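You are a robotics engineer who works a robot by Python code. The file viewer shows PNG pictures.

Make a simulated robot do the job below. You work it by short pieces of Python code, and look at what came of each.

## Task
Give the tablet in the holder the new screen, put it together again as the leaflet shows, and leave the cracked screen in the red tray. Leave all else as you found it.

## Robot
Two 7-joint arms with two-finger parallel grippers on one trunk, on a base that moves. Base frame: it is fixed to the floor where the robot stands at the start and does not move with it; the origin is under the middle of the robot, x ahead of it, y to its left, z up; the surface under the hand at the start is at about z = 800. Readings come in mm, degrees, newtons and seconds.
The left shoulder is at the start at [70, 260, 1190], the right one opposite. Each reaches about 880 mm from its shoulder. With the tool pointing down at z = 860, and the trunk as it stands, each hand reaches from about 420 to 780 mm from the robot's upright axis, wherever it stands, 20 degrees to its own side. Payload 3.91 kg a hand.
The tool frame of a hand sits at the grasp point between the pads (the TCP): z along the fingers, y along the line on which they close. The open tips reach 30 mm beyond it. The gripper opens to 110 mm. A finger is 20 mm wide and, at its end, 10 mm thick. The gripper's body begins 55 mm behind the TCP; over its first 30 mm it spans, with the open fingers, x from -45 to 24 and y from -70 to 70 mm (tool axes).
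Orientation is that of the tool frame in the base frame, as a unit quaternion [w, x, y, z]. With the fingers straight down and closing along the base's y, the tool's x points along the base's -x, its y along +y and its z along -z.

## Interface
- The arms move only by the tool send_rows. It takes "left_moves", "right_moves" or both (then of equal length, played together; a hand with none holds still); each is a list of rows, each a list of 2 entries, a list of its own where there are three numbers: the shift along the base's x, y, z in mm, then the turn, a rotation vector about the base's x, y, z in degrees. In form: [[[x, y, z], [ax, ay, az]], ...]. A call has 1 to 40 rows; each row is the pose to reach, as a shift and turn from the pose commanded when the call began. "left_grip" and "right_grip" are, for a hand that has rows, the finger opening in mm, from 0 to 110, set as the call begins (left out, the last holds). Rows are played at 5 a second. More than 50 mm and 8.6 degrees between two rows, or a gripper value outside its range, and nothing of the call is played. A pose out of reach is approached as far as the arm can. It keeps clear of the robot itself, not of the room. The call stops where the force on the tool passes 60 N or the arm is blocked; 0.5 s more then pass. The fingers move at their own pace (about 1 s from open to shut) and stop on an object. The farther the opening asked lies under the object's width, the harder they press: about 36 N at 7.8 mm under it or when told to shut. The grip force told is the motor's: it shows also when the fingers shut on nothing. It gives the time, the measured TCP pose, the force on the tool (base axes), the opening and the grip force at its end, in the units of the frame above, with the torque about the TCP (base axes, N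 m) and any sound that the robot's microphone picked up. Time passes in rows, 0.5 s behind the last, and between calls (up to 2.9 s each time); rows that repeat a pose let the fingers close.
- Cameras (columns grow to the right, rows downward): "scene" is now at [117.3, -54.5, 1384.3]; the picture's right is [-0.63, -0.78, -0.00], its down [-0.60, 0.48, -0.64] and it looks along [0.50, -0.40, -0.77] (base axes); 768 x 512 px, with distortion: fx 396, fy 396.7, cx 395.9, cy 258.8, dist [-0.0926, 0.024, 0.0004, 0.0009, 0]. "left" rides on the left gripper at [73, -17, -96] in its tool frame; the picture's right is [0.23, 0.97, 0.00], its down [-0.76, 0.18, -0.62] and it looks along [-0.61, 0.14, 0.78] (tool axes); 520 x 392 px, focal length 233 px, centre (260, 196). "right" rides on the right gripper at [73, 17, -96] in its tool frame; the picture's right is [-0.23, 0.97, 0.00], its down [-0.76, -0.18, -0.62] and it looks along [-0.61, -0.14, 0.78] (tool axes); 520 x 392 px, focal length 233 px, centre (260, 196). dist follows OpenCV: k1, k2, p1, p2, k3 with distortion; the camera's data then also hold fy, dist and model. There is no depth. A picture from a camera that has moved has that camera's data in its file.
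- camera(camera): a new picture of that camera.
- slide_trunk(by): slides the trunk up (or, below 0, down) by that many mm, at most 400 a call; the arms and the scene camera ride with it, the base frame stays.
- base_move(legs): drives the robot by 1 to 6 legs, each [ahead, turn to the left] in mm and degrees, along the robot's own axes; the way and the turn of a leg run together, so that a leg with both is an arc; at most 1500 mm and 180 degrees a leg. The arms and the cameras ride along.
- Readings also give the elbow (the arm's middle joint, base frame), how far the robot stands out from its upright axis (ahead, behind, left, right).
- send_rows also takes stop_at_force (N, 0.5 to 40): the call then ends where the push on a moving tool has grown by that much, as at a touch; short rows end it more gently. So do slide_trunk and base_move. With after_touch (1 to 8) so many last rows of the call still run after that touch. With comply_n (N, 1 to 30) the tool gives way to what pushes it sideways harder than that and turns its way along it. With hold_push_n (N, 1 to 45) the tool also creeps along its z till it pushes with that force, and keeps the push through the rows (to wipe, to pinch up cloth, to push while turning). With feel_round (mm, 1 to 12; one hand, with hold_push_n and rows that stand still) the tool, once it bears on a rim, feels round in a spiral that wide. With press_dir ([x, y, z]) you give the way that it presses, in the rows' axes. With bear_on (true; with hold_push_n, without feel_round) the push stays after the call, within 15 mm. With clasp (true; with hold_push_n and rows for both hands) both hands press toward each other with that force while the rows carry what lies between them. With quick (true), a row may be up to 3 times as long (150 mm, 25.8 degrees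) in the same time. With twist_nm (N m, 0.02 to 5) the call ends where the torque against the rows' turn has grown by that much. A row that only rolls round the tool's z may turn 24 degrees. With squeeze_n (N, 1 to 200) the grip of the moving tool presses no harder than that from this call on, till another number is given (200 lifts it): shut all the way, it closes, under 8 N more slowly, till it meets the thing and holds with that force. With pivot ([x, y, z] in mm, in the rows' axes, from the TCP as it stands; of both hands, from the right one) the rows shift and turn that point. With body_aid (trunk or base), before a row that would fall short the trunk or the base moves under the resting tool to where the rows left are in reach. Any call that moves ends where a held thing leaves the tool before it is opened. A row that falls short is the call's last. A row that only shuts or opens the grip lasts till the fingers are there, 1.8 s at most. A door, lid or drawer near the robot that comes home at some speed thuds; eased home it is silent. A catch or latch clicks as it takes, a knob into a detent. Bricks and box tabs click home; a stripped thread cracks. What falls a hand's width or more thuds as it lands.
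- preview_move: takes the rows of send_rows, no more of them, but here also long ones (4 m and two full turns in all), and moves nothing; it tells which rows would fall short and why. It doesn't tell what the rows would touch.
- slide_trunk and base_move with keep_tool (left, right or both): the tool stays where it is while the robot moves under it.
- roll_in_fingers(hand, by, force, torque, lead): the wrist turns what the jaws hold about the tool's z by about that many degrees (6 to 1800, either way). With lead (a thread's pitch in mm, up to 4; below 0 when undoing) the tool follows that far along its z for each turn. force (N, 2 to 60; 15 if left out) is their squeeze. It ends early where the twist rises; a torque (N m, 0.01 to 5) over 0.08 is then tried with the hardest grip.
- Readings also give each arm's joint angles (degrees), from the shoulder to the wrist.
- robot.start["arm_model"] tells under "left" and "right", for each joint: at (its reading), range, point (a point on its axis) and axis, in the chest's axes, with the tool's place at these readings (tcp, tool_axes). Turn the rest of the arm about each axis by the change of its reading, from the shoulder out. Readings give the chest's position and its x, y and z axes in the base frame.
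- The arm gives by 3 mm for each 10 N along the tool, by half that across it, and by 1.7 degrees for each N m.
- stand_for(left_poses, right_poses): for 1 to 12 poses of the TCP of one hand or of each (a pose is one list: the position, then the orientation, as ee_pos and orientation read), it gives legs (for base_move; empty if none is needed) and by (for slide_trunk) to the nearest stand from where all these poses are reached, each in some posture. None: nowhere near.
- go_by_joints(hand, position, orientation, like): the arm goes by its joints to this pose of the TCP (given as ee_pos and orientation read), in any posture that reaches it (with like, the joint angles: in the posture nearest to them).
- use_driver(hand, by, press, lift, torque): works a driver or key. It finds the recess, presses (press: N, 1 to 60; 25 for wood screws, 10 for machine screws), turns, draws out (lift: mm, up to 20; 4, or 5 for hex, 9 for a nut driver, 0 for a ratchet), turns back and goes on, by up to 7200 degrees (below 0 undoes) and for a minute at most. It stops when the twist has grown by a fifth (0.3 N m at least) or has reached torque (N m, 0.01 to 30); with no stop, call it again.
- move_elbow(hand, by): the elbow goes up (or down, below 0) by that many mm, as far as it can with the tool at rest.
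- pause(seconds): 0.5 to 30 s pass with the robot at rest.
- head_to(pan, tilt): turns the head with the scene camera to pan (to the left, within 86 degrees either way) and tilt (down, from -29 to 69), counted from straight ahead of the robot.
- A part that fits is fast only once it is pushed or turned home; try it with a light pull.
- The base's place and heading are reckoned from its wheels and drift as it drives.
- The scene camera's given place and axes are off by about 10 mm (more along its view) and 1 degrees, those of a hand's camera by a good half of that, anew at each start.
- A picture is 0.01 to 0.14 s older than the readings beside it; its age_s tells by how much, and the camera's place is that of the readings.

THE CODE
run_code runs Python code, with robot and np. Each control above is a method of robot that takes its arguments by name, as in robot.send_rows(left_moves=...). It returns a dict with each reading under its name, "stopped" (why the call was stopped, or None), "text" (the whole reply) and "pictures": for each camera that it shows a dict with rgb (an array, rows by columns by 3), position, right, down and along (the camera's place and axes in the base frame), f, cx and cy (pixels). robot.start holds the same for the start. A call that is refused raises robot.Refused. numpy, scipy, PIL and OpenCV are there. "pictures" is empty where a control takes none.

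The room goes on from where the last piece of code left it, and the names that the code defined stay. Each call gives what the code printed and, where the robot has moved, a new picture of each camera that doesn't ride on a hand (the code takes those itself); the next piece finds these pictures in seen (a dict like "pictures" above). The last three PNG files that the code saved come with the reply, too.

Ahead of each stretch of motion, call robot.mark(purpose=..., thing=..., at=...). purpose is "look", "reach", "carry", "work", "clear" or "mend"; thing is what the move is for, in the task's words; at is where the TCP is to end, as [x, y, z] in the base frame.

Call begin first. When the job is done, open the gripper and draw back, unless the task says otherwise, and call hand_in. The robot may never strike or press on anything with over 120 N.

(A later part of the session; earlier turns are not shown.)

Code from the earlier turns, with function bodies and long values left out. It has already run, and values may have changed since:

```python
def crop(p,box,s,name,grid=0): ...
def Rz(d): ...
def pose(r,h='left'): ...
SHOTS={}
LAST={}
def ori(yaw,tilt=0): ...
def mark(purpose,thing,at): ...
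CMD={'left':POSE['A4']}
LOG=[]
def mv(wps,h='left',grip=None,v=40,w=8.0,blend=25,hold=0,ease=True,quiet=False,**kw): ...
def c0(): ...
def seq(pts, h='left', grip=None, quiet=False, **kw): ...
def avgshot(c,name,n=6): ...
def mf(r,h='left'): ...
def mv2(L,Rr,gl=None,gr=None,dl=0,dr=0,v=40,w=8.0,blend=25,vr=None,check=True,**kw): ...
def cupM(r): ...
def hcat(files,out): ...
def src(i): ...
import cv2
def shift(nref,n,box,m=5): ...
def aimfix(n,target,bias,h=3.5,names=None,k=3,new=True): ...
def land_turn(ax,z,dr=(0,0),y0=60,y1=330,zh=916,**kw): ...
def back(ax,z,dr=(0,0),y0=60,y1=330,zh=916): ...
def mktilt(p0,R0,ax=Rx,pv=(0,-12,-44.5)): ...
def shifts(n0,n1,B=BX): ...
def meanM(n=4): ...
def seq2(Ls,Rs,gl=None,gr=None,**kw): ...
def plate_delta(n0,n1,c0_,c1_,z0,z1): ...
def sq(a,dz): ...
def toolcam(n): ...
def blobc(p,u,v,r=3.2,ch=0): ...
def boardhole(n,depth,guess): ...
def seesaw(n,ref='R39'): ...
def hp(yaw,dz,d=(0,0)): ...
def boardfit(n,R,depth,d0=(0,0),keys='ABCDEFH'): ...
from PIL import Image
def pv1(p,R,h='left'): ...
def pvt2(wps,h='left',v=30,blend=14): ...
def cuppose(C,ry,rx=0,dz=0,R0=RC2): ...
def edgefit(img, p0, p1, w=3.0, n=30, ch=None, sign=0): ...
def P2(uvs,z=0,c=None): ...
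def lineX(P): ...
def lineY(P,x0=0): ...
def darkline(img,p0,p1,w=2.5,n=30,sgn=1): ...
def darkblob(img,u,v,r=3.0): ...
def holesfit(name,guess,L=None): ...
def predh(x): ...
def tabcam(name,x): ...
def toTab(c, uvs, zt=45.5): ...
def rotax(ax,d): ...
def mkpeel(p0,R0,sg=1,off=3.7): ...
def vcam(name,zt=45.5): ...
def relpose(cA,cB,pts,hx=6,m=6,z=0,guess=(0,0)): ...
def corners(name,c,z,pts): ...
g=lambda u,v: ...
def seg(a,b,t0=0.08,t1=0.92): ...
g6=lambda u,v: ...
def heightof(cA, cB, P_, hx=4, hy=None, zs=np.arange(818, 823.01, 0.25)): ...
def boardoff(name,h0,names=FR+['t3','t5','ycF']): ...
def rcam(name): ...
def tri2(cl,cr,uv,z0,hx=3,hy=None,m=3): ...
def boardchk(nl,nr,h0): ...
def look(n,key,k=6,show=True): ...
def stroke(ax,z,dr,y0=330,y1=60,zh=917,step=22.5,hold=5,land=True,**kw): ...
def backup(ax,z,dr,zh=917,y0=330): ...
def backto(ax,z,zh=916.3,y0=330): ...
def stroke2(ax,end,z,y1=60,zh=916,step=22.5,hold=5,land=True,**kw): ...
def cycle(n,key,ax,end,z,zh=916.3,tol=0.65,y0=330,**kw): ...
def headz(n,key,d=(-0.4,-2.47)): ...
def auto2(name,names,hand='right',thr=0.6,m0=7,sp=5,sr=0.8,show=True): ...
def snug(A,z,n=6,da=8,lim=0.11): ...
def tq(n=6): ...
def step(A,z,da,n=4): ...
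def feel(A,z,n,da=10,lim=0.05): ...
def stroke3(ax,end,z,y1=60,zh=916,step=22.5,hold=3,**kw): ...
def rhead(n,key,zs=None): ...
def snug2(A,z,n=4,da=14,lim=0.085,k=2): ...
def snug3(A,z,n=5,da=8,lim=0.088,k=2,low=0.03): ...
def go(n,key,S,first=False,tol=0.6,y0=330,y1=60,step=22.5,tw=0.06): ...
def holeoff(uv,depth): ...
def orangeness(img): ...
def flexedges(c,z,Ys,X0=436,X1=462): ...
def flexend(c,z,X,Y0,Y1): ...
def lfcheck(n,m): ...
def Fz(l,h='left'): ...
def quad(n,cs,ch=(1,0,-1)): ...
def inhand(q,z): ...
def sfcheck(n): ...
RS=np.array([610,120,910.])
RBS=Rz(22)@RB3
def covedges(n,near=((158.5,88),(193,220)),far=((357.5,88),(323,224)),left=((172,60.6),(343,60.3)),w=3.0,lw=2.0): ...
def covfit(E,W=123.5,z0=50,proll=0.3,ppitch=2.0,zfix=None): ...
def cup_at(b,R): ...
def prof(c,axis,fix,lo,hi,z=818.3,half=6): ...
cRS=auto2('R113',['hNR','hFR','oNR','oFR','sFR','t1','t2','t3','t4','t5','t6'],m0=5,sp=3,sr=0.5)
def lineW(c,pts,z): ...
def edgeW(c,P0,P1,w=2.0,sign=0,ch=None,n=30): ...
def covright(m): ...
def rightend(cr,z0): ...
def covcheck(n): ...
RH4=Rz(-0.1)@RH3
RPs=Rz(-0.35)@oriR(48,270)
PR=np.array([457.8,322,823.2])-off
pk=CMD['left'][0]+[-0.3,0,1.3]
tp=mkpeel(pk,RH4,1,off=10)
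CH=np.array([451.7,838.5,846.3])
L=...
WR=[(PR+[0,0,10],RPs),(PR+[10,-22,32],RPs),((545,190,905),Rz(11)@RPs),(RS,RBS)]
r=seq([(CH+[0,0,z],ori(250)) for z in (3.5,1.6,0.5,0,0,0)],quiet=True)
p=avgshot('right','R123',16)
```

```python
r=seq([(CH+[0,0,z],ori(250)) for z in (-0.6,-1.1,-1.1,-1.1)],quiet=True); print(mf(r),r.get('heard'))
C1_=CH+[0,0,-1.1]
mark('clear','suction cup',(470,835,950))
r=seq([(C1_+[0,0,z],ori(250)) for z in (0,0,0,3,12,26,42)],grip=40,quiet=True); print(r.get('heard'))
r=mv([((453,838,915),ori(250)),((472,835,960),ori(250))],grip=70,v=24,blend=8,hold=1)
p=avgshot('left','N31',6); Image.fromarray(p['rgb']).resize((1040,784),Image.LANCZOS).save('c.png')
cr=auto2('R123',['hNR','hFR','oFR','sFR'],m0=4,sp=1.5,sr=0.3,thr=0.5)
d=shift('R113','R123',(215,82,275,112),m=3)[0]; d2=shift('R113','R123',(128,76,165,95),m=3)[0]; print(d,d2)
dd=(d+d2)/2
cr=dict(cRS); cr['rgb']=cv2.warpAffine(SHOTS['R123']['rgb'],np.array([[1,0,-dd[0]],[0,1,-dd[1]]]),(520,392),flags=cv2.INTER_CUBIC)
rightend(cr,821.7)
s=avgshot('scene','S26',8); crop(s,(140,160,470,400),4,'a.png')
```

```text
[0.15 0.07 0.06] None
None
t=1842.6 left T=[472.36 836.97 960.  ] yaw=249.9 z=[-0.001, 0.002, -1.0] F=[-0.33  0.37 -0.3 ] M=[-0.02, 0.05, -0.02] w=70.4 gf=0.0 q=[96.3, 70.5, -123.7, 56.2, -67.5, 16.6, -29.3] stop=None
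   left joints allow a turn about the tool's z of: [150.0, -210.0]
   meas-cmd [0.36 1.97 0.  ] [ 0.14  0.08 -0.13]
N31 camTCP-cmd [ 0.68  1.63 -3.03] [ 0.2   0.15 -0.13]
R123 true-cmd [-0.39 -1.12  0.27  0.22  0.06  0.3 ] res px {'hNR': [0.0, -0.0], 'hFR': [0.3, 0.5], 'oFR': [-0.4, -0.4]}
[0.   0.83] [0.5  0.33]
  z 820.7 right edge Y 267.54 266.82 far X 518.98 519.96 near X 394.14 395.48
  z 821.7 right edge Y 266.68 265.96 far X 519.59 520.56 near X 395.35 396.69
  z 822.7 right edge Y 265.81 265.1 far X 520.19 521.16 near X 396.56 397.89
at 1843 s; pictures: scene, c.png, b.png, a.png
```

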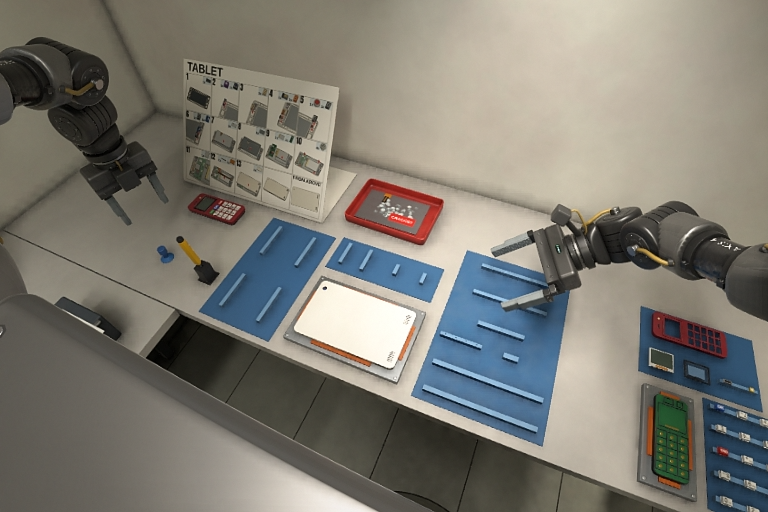

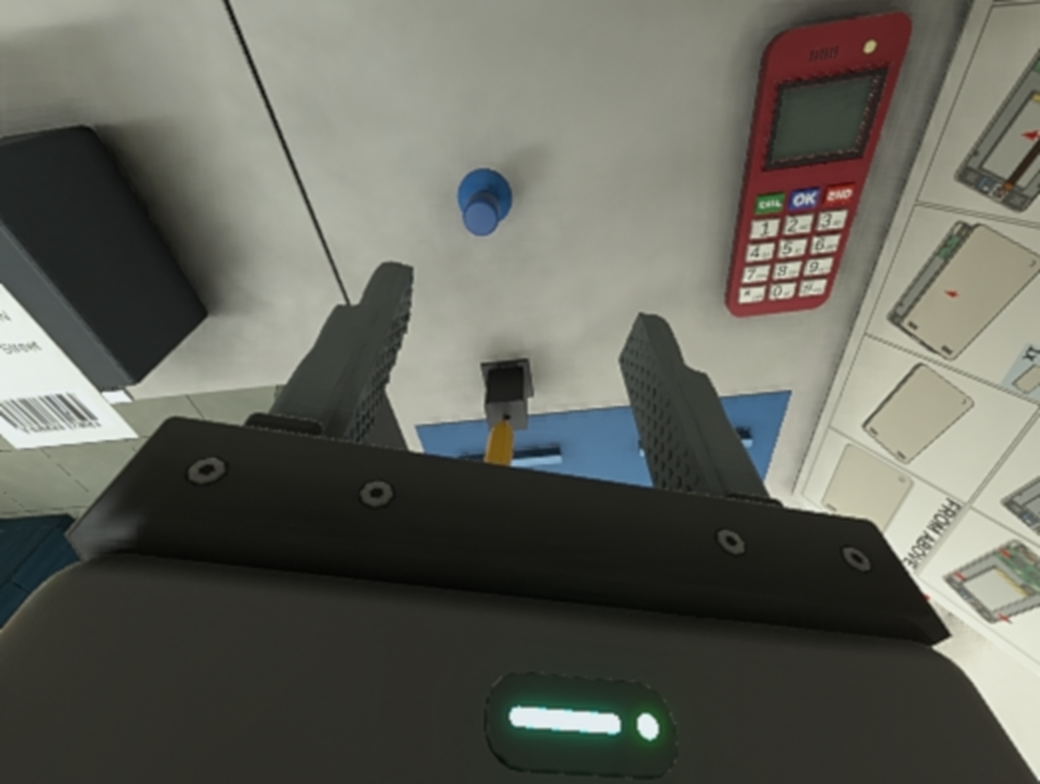

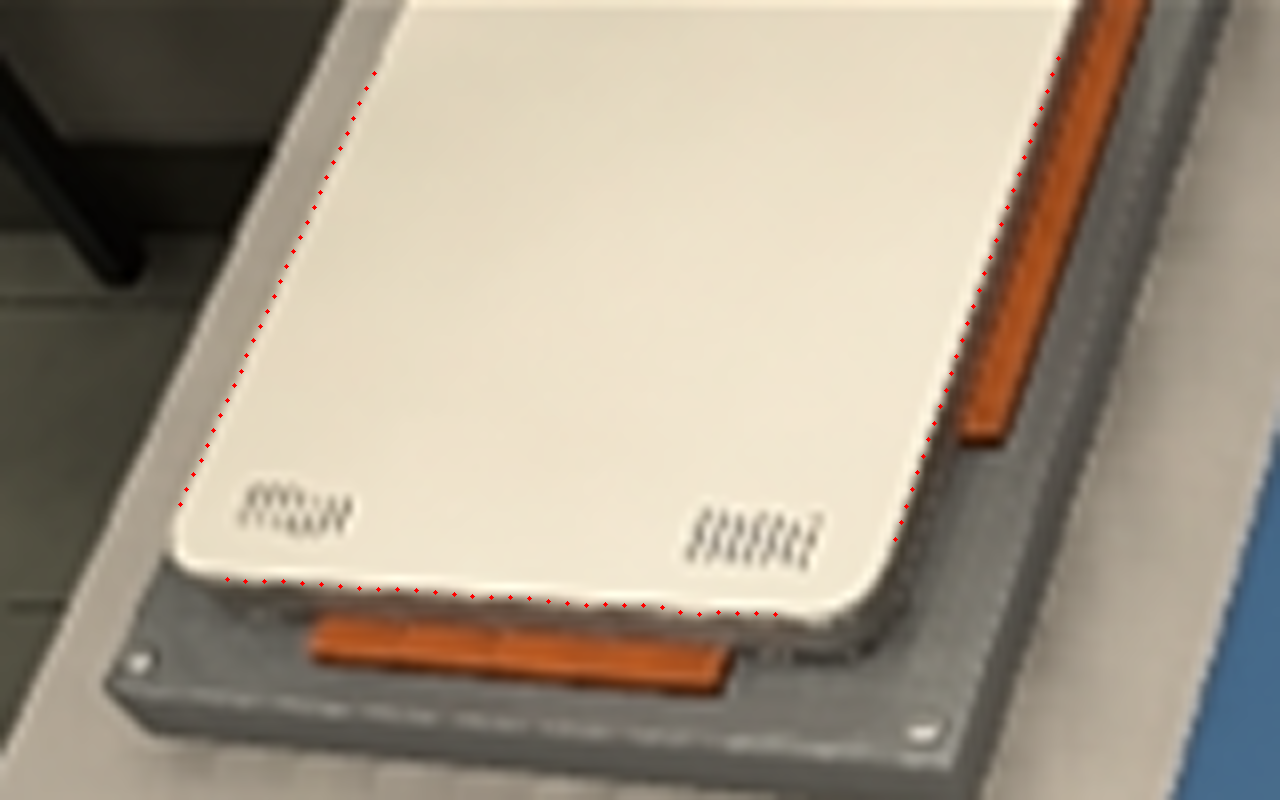

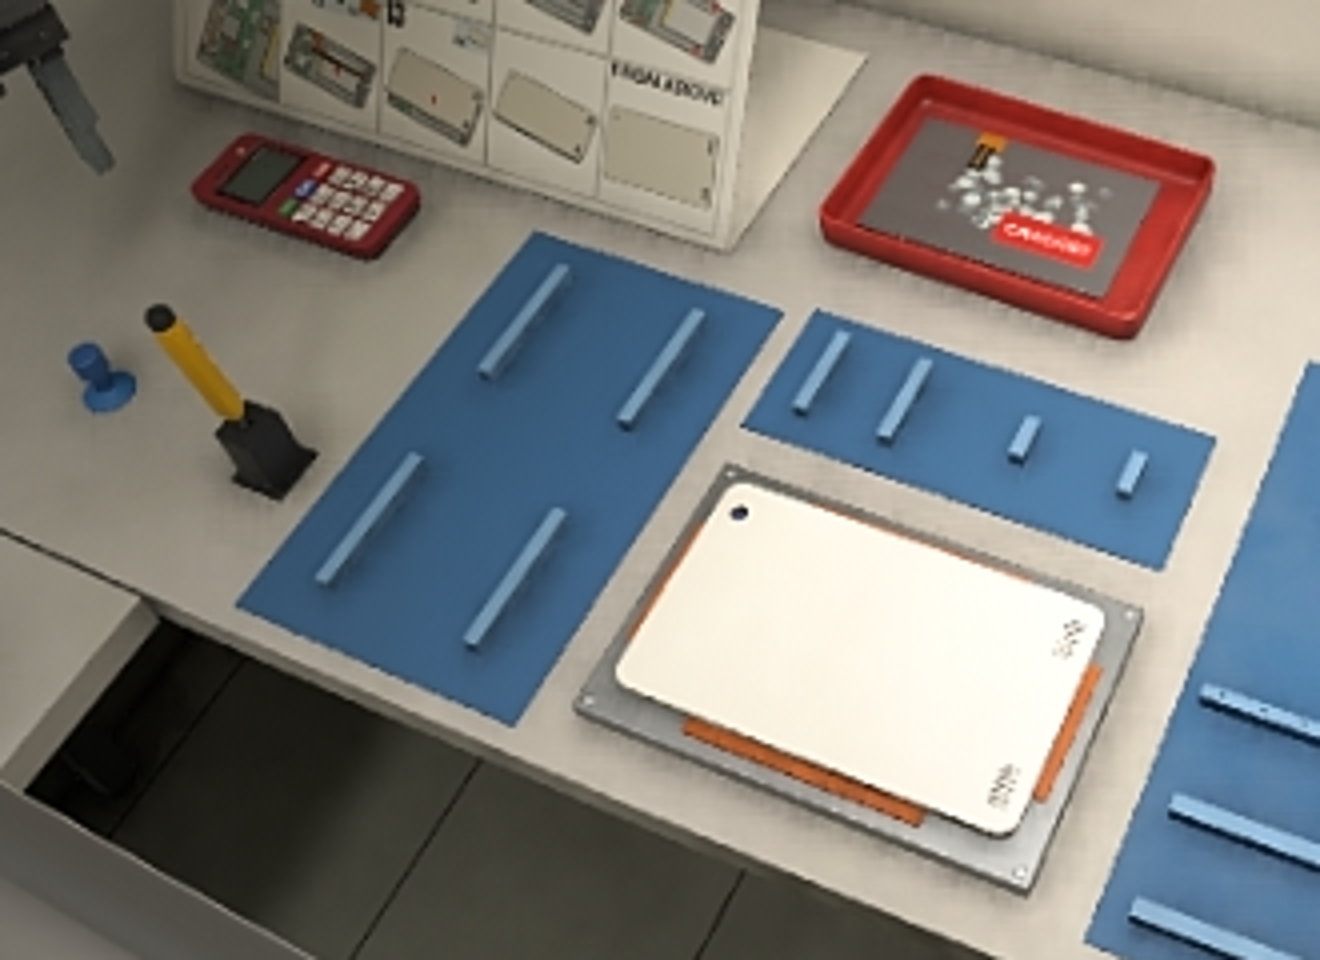

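```python
print([(l['clock'],l['heard']) for cm,l in LOG if l.get('heard')], LAST.get('heard'))
print(LAST['left_grip_width'],LAST['right_grip_width'],pose(LAST,'left')[0],pose(LAST,'right')[0])
for n in ('S1','S2','S3'): print(n,np.round(SHOTS[n]['position']))
a=np.vstack([SHOTS['S2']['rgb'],SHOTS['S26']['rgb']]); Image.fromarray(a).resize((1152,1536),Image.LANCZOS).save('a.png')
Image.fromarray(SHOTS['A4']['rgb']).resize((1040,784),Image.LANCZOS).save('b.png')
```

```text
[(100.5, 'pop'), (132.4, 'pop'), (1786.1, 'snap'), (1797.5, 'snap'), (1830.3, 'snap')] snap
70.4 109.9 [472.36 836.97 960.  ] [609.9  120.32 910.3 ]
S1 [ 154.  157. 1449.]
S2 [ 154.  157. 1448.]
S3 [ 154.  157. 1448.]
at 1843 s; pictures: a.png, b.png
```

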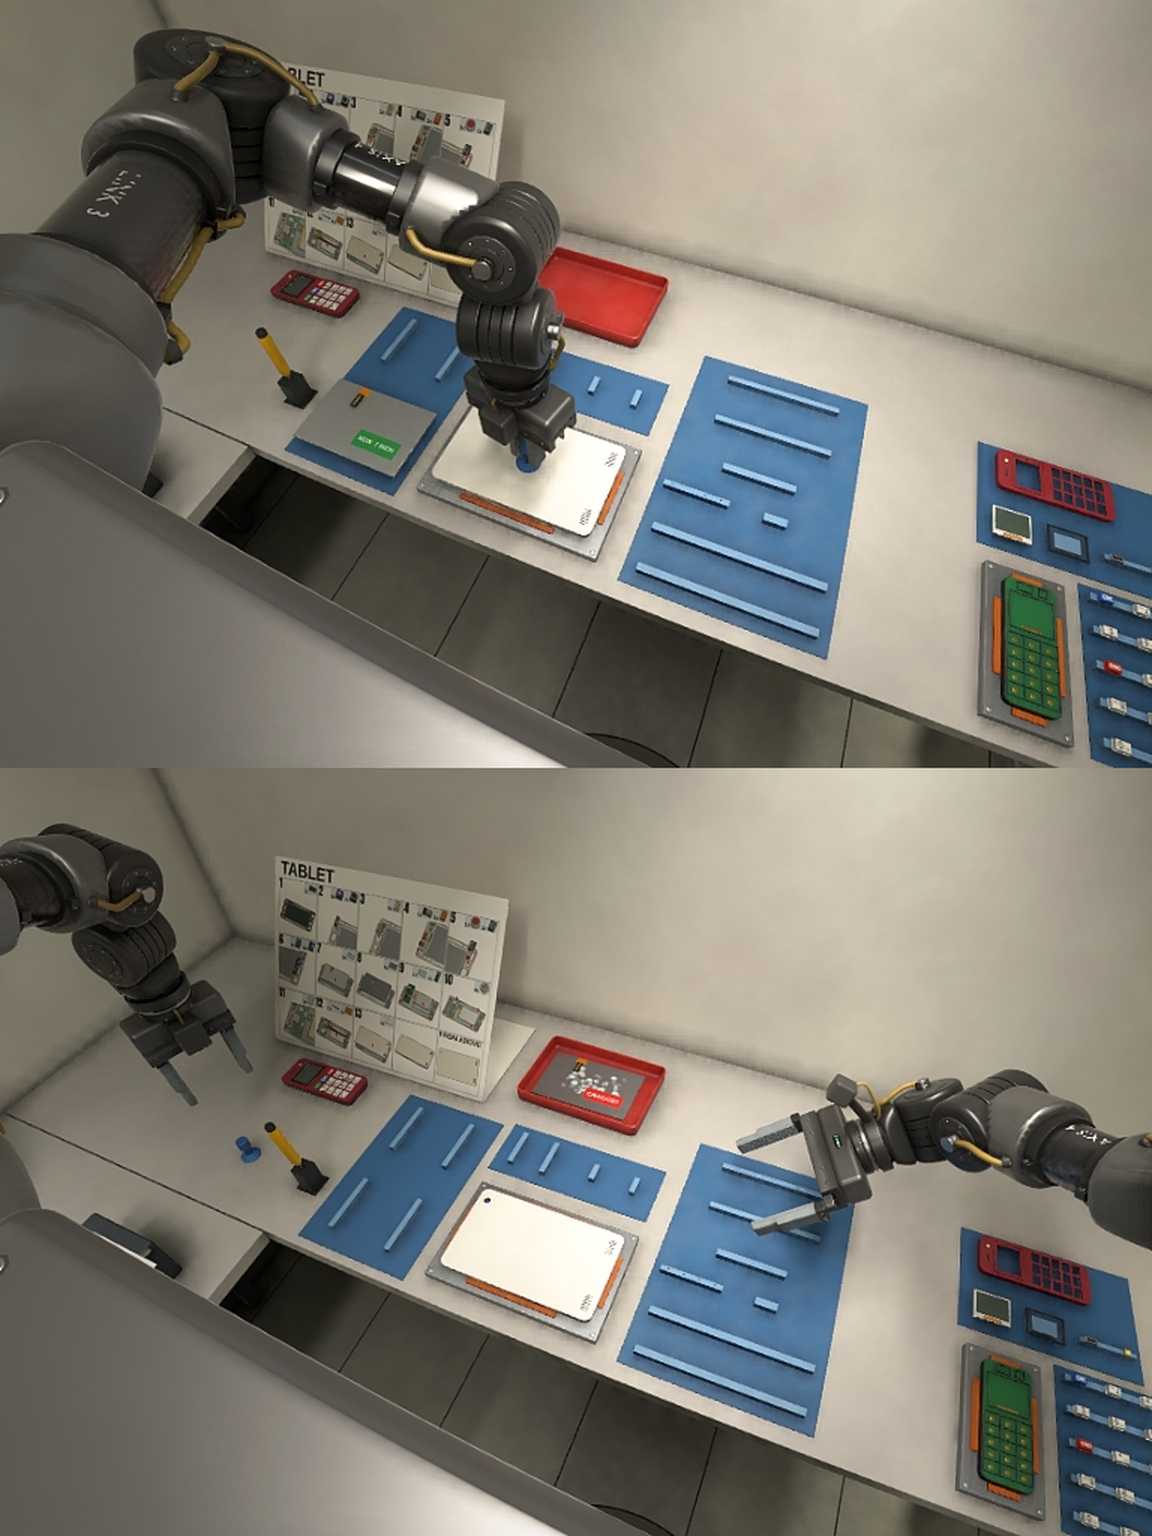

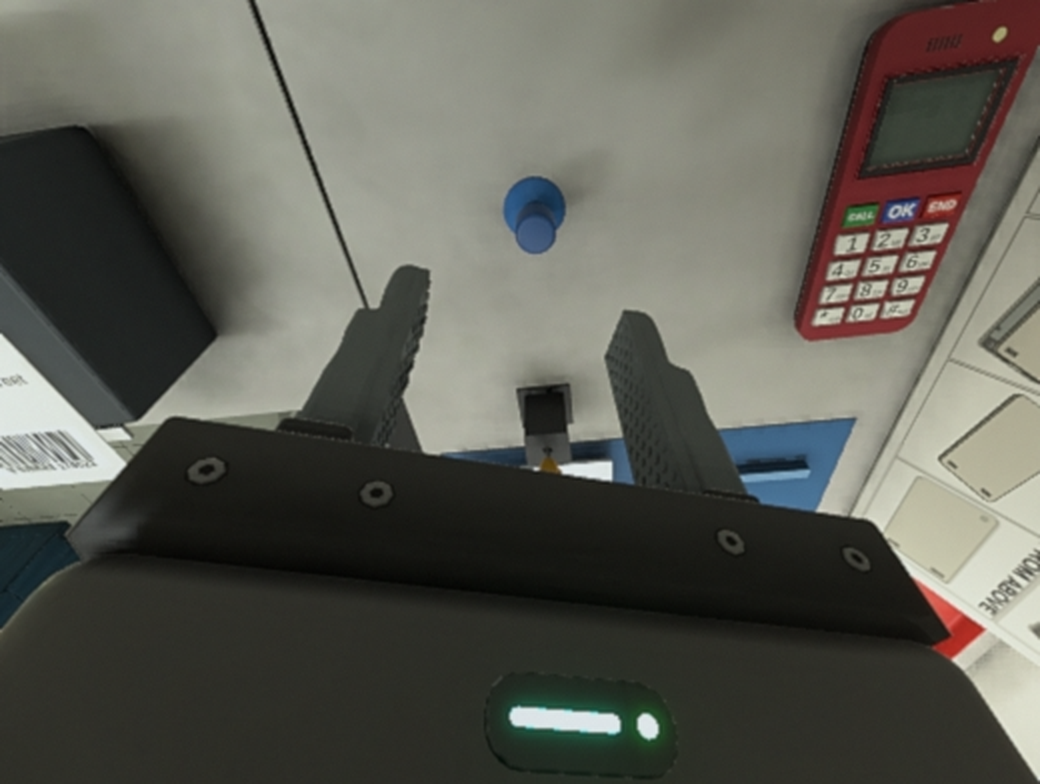

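Request:
hand_in()

```text
Handed in.
```

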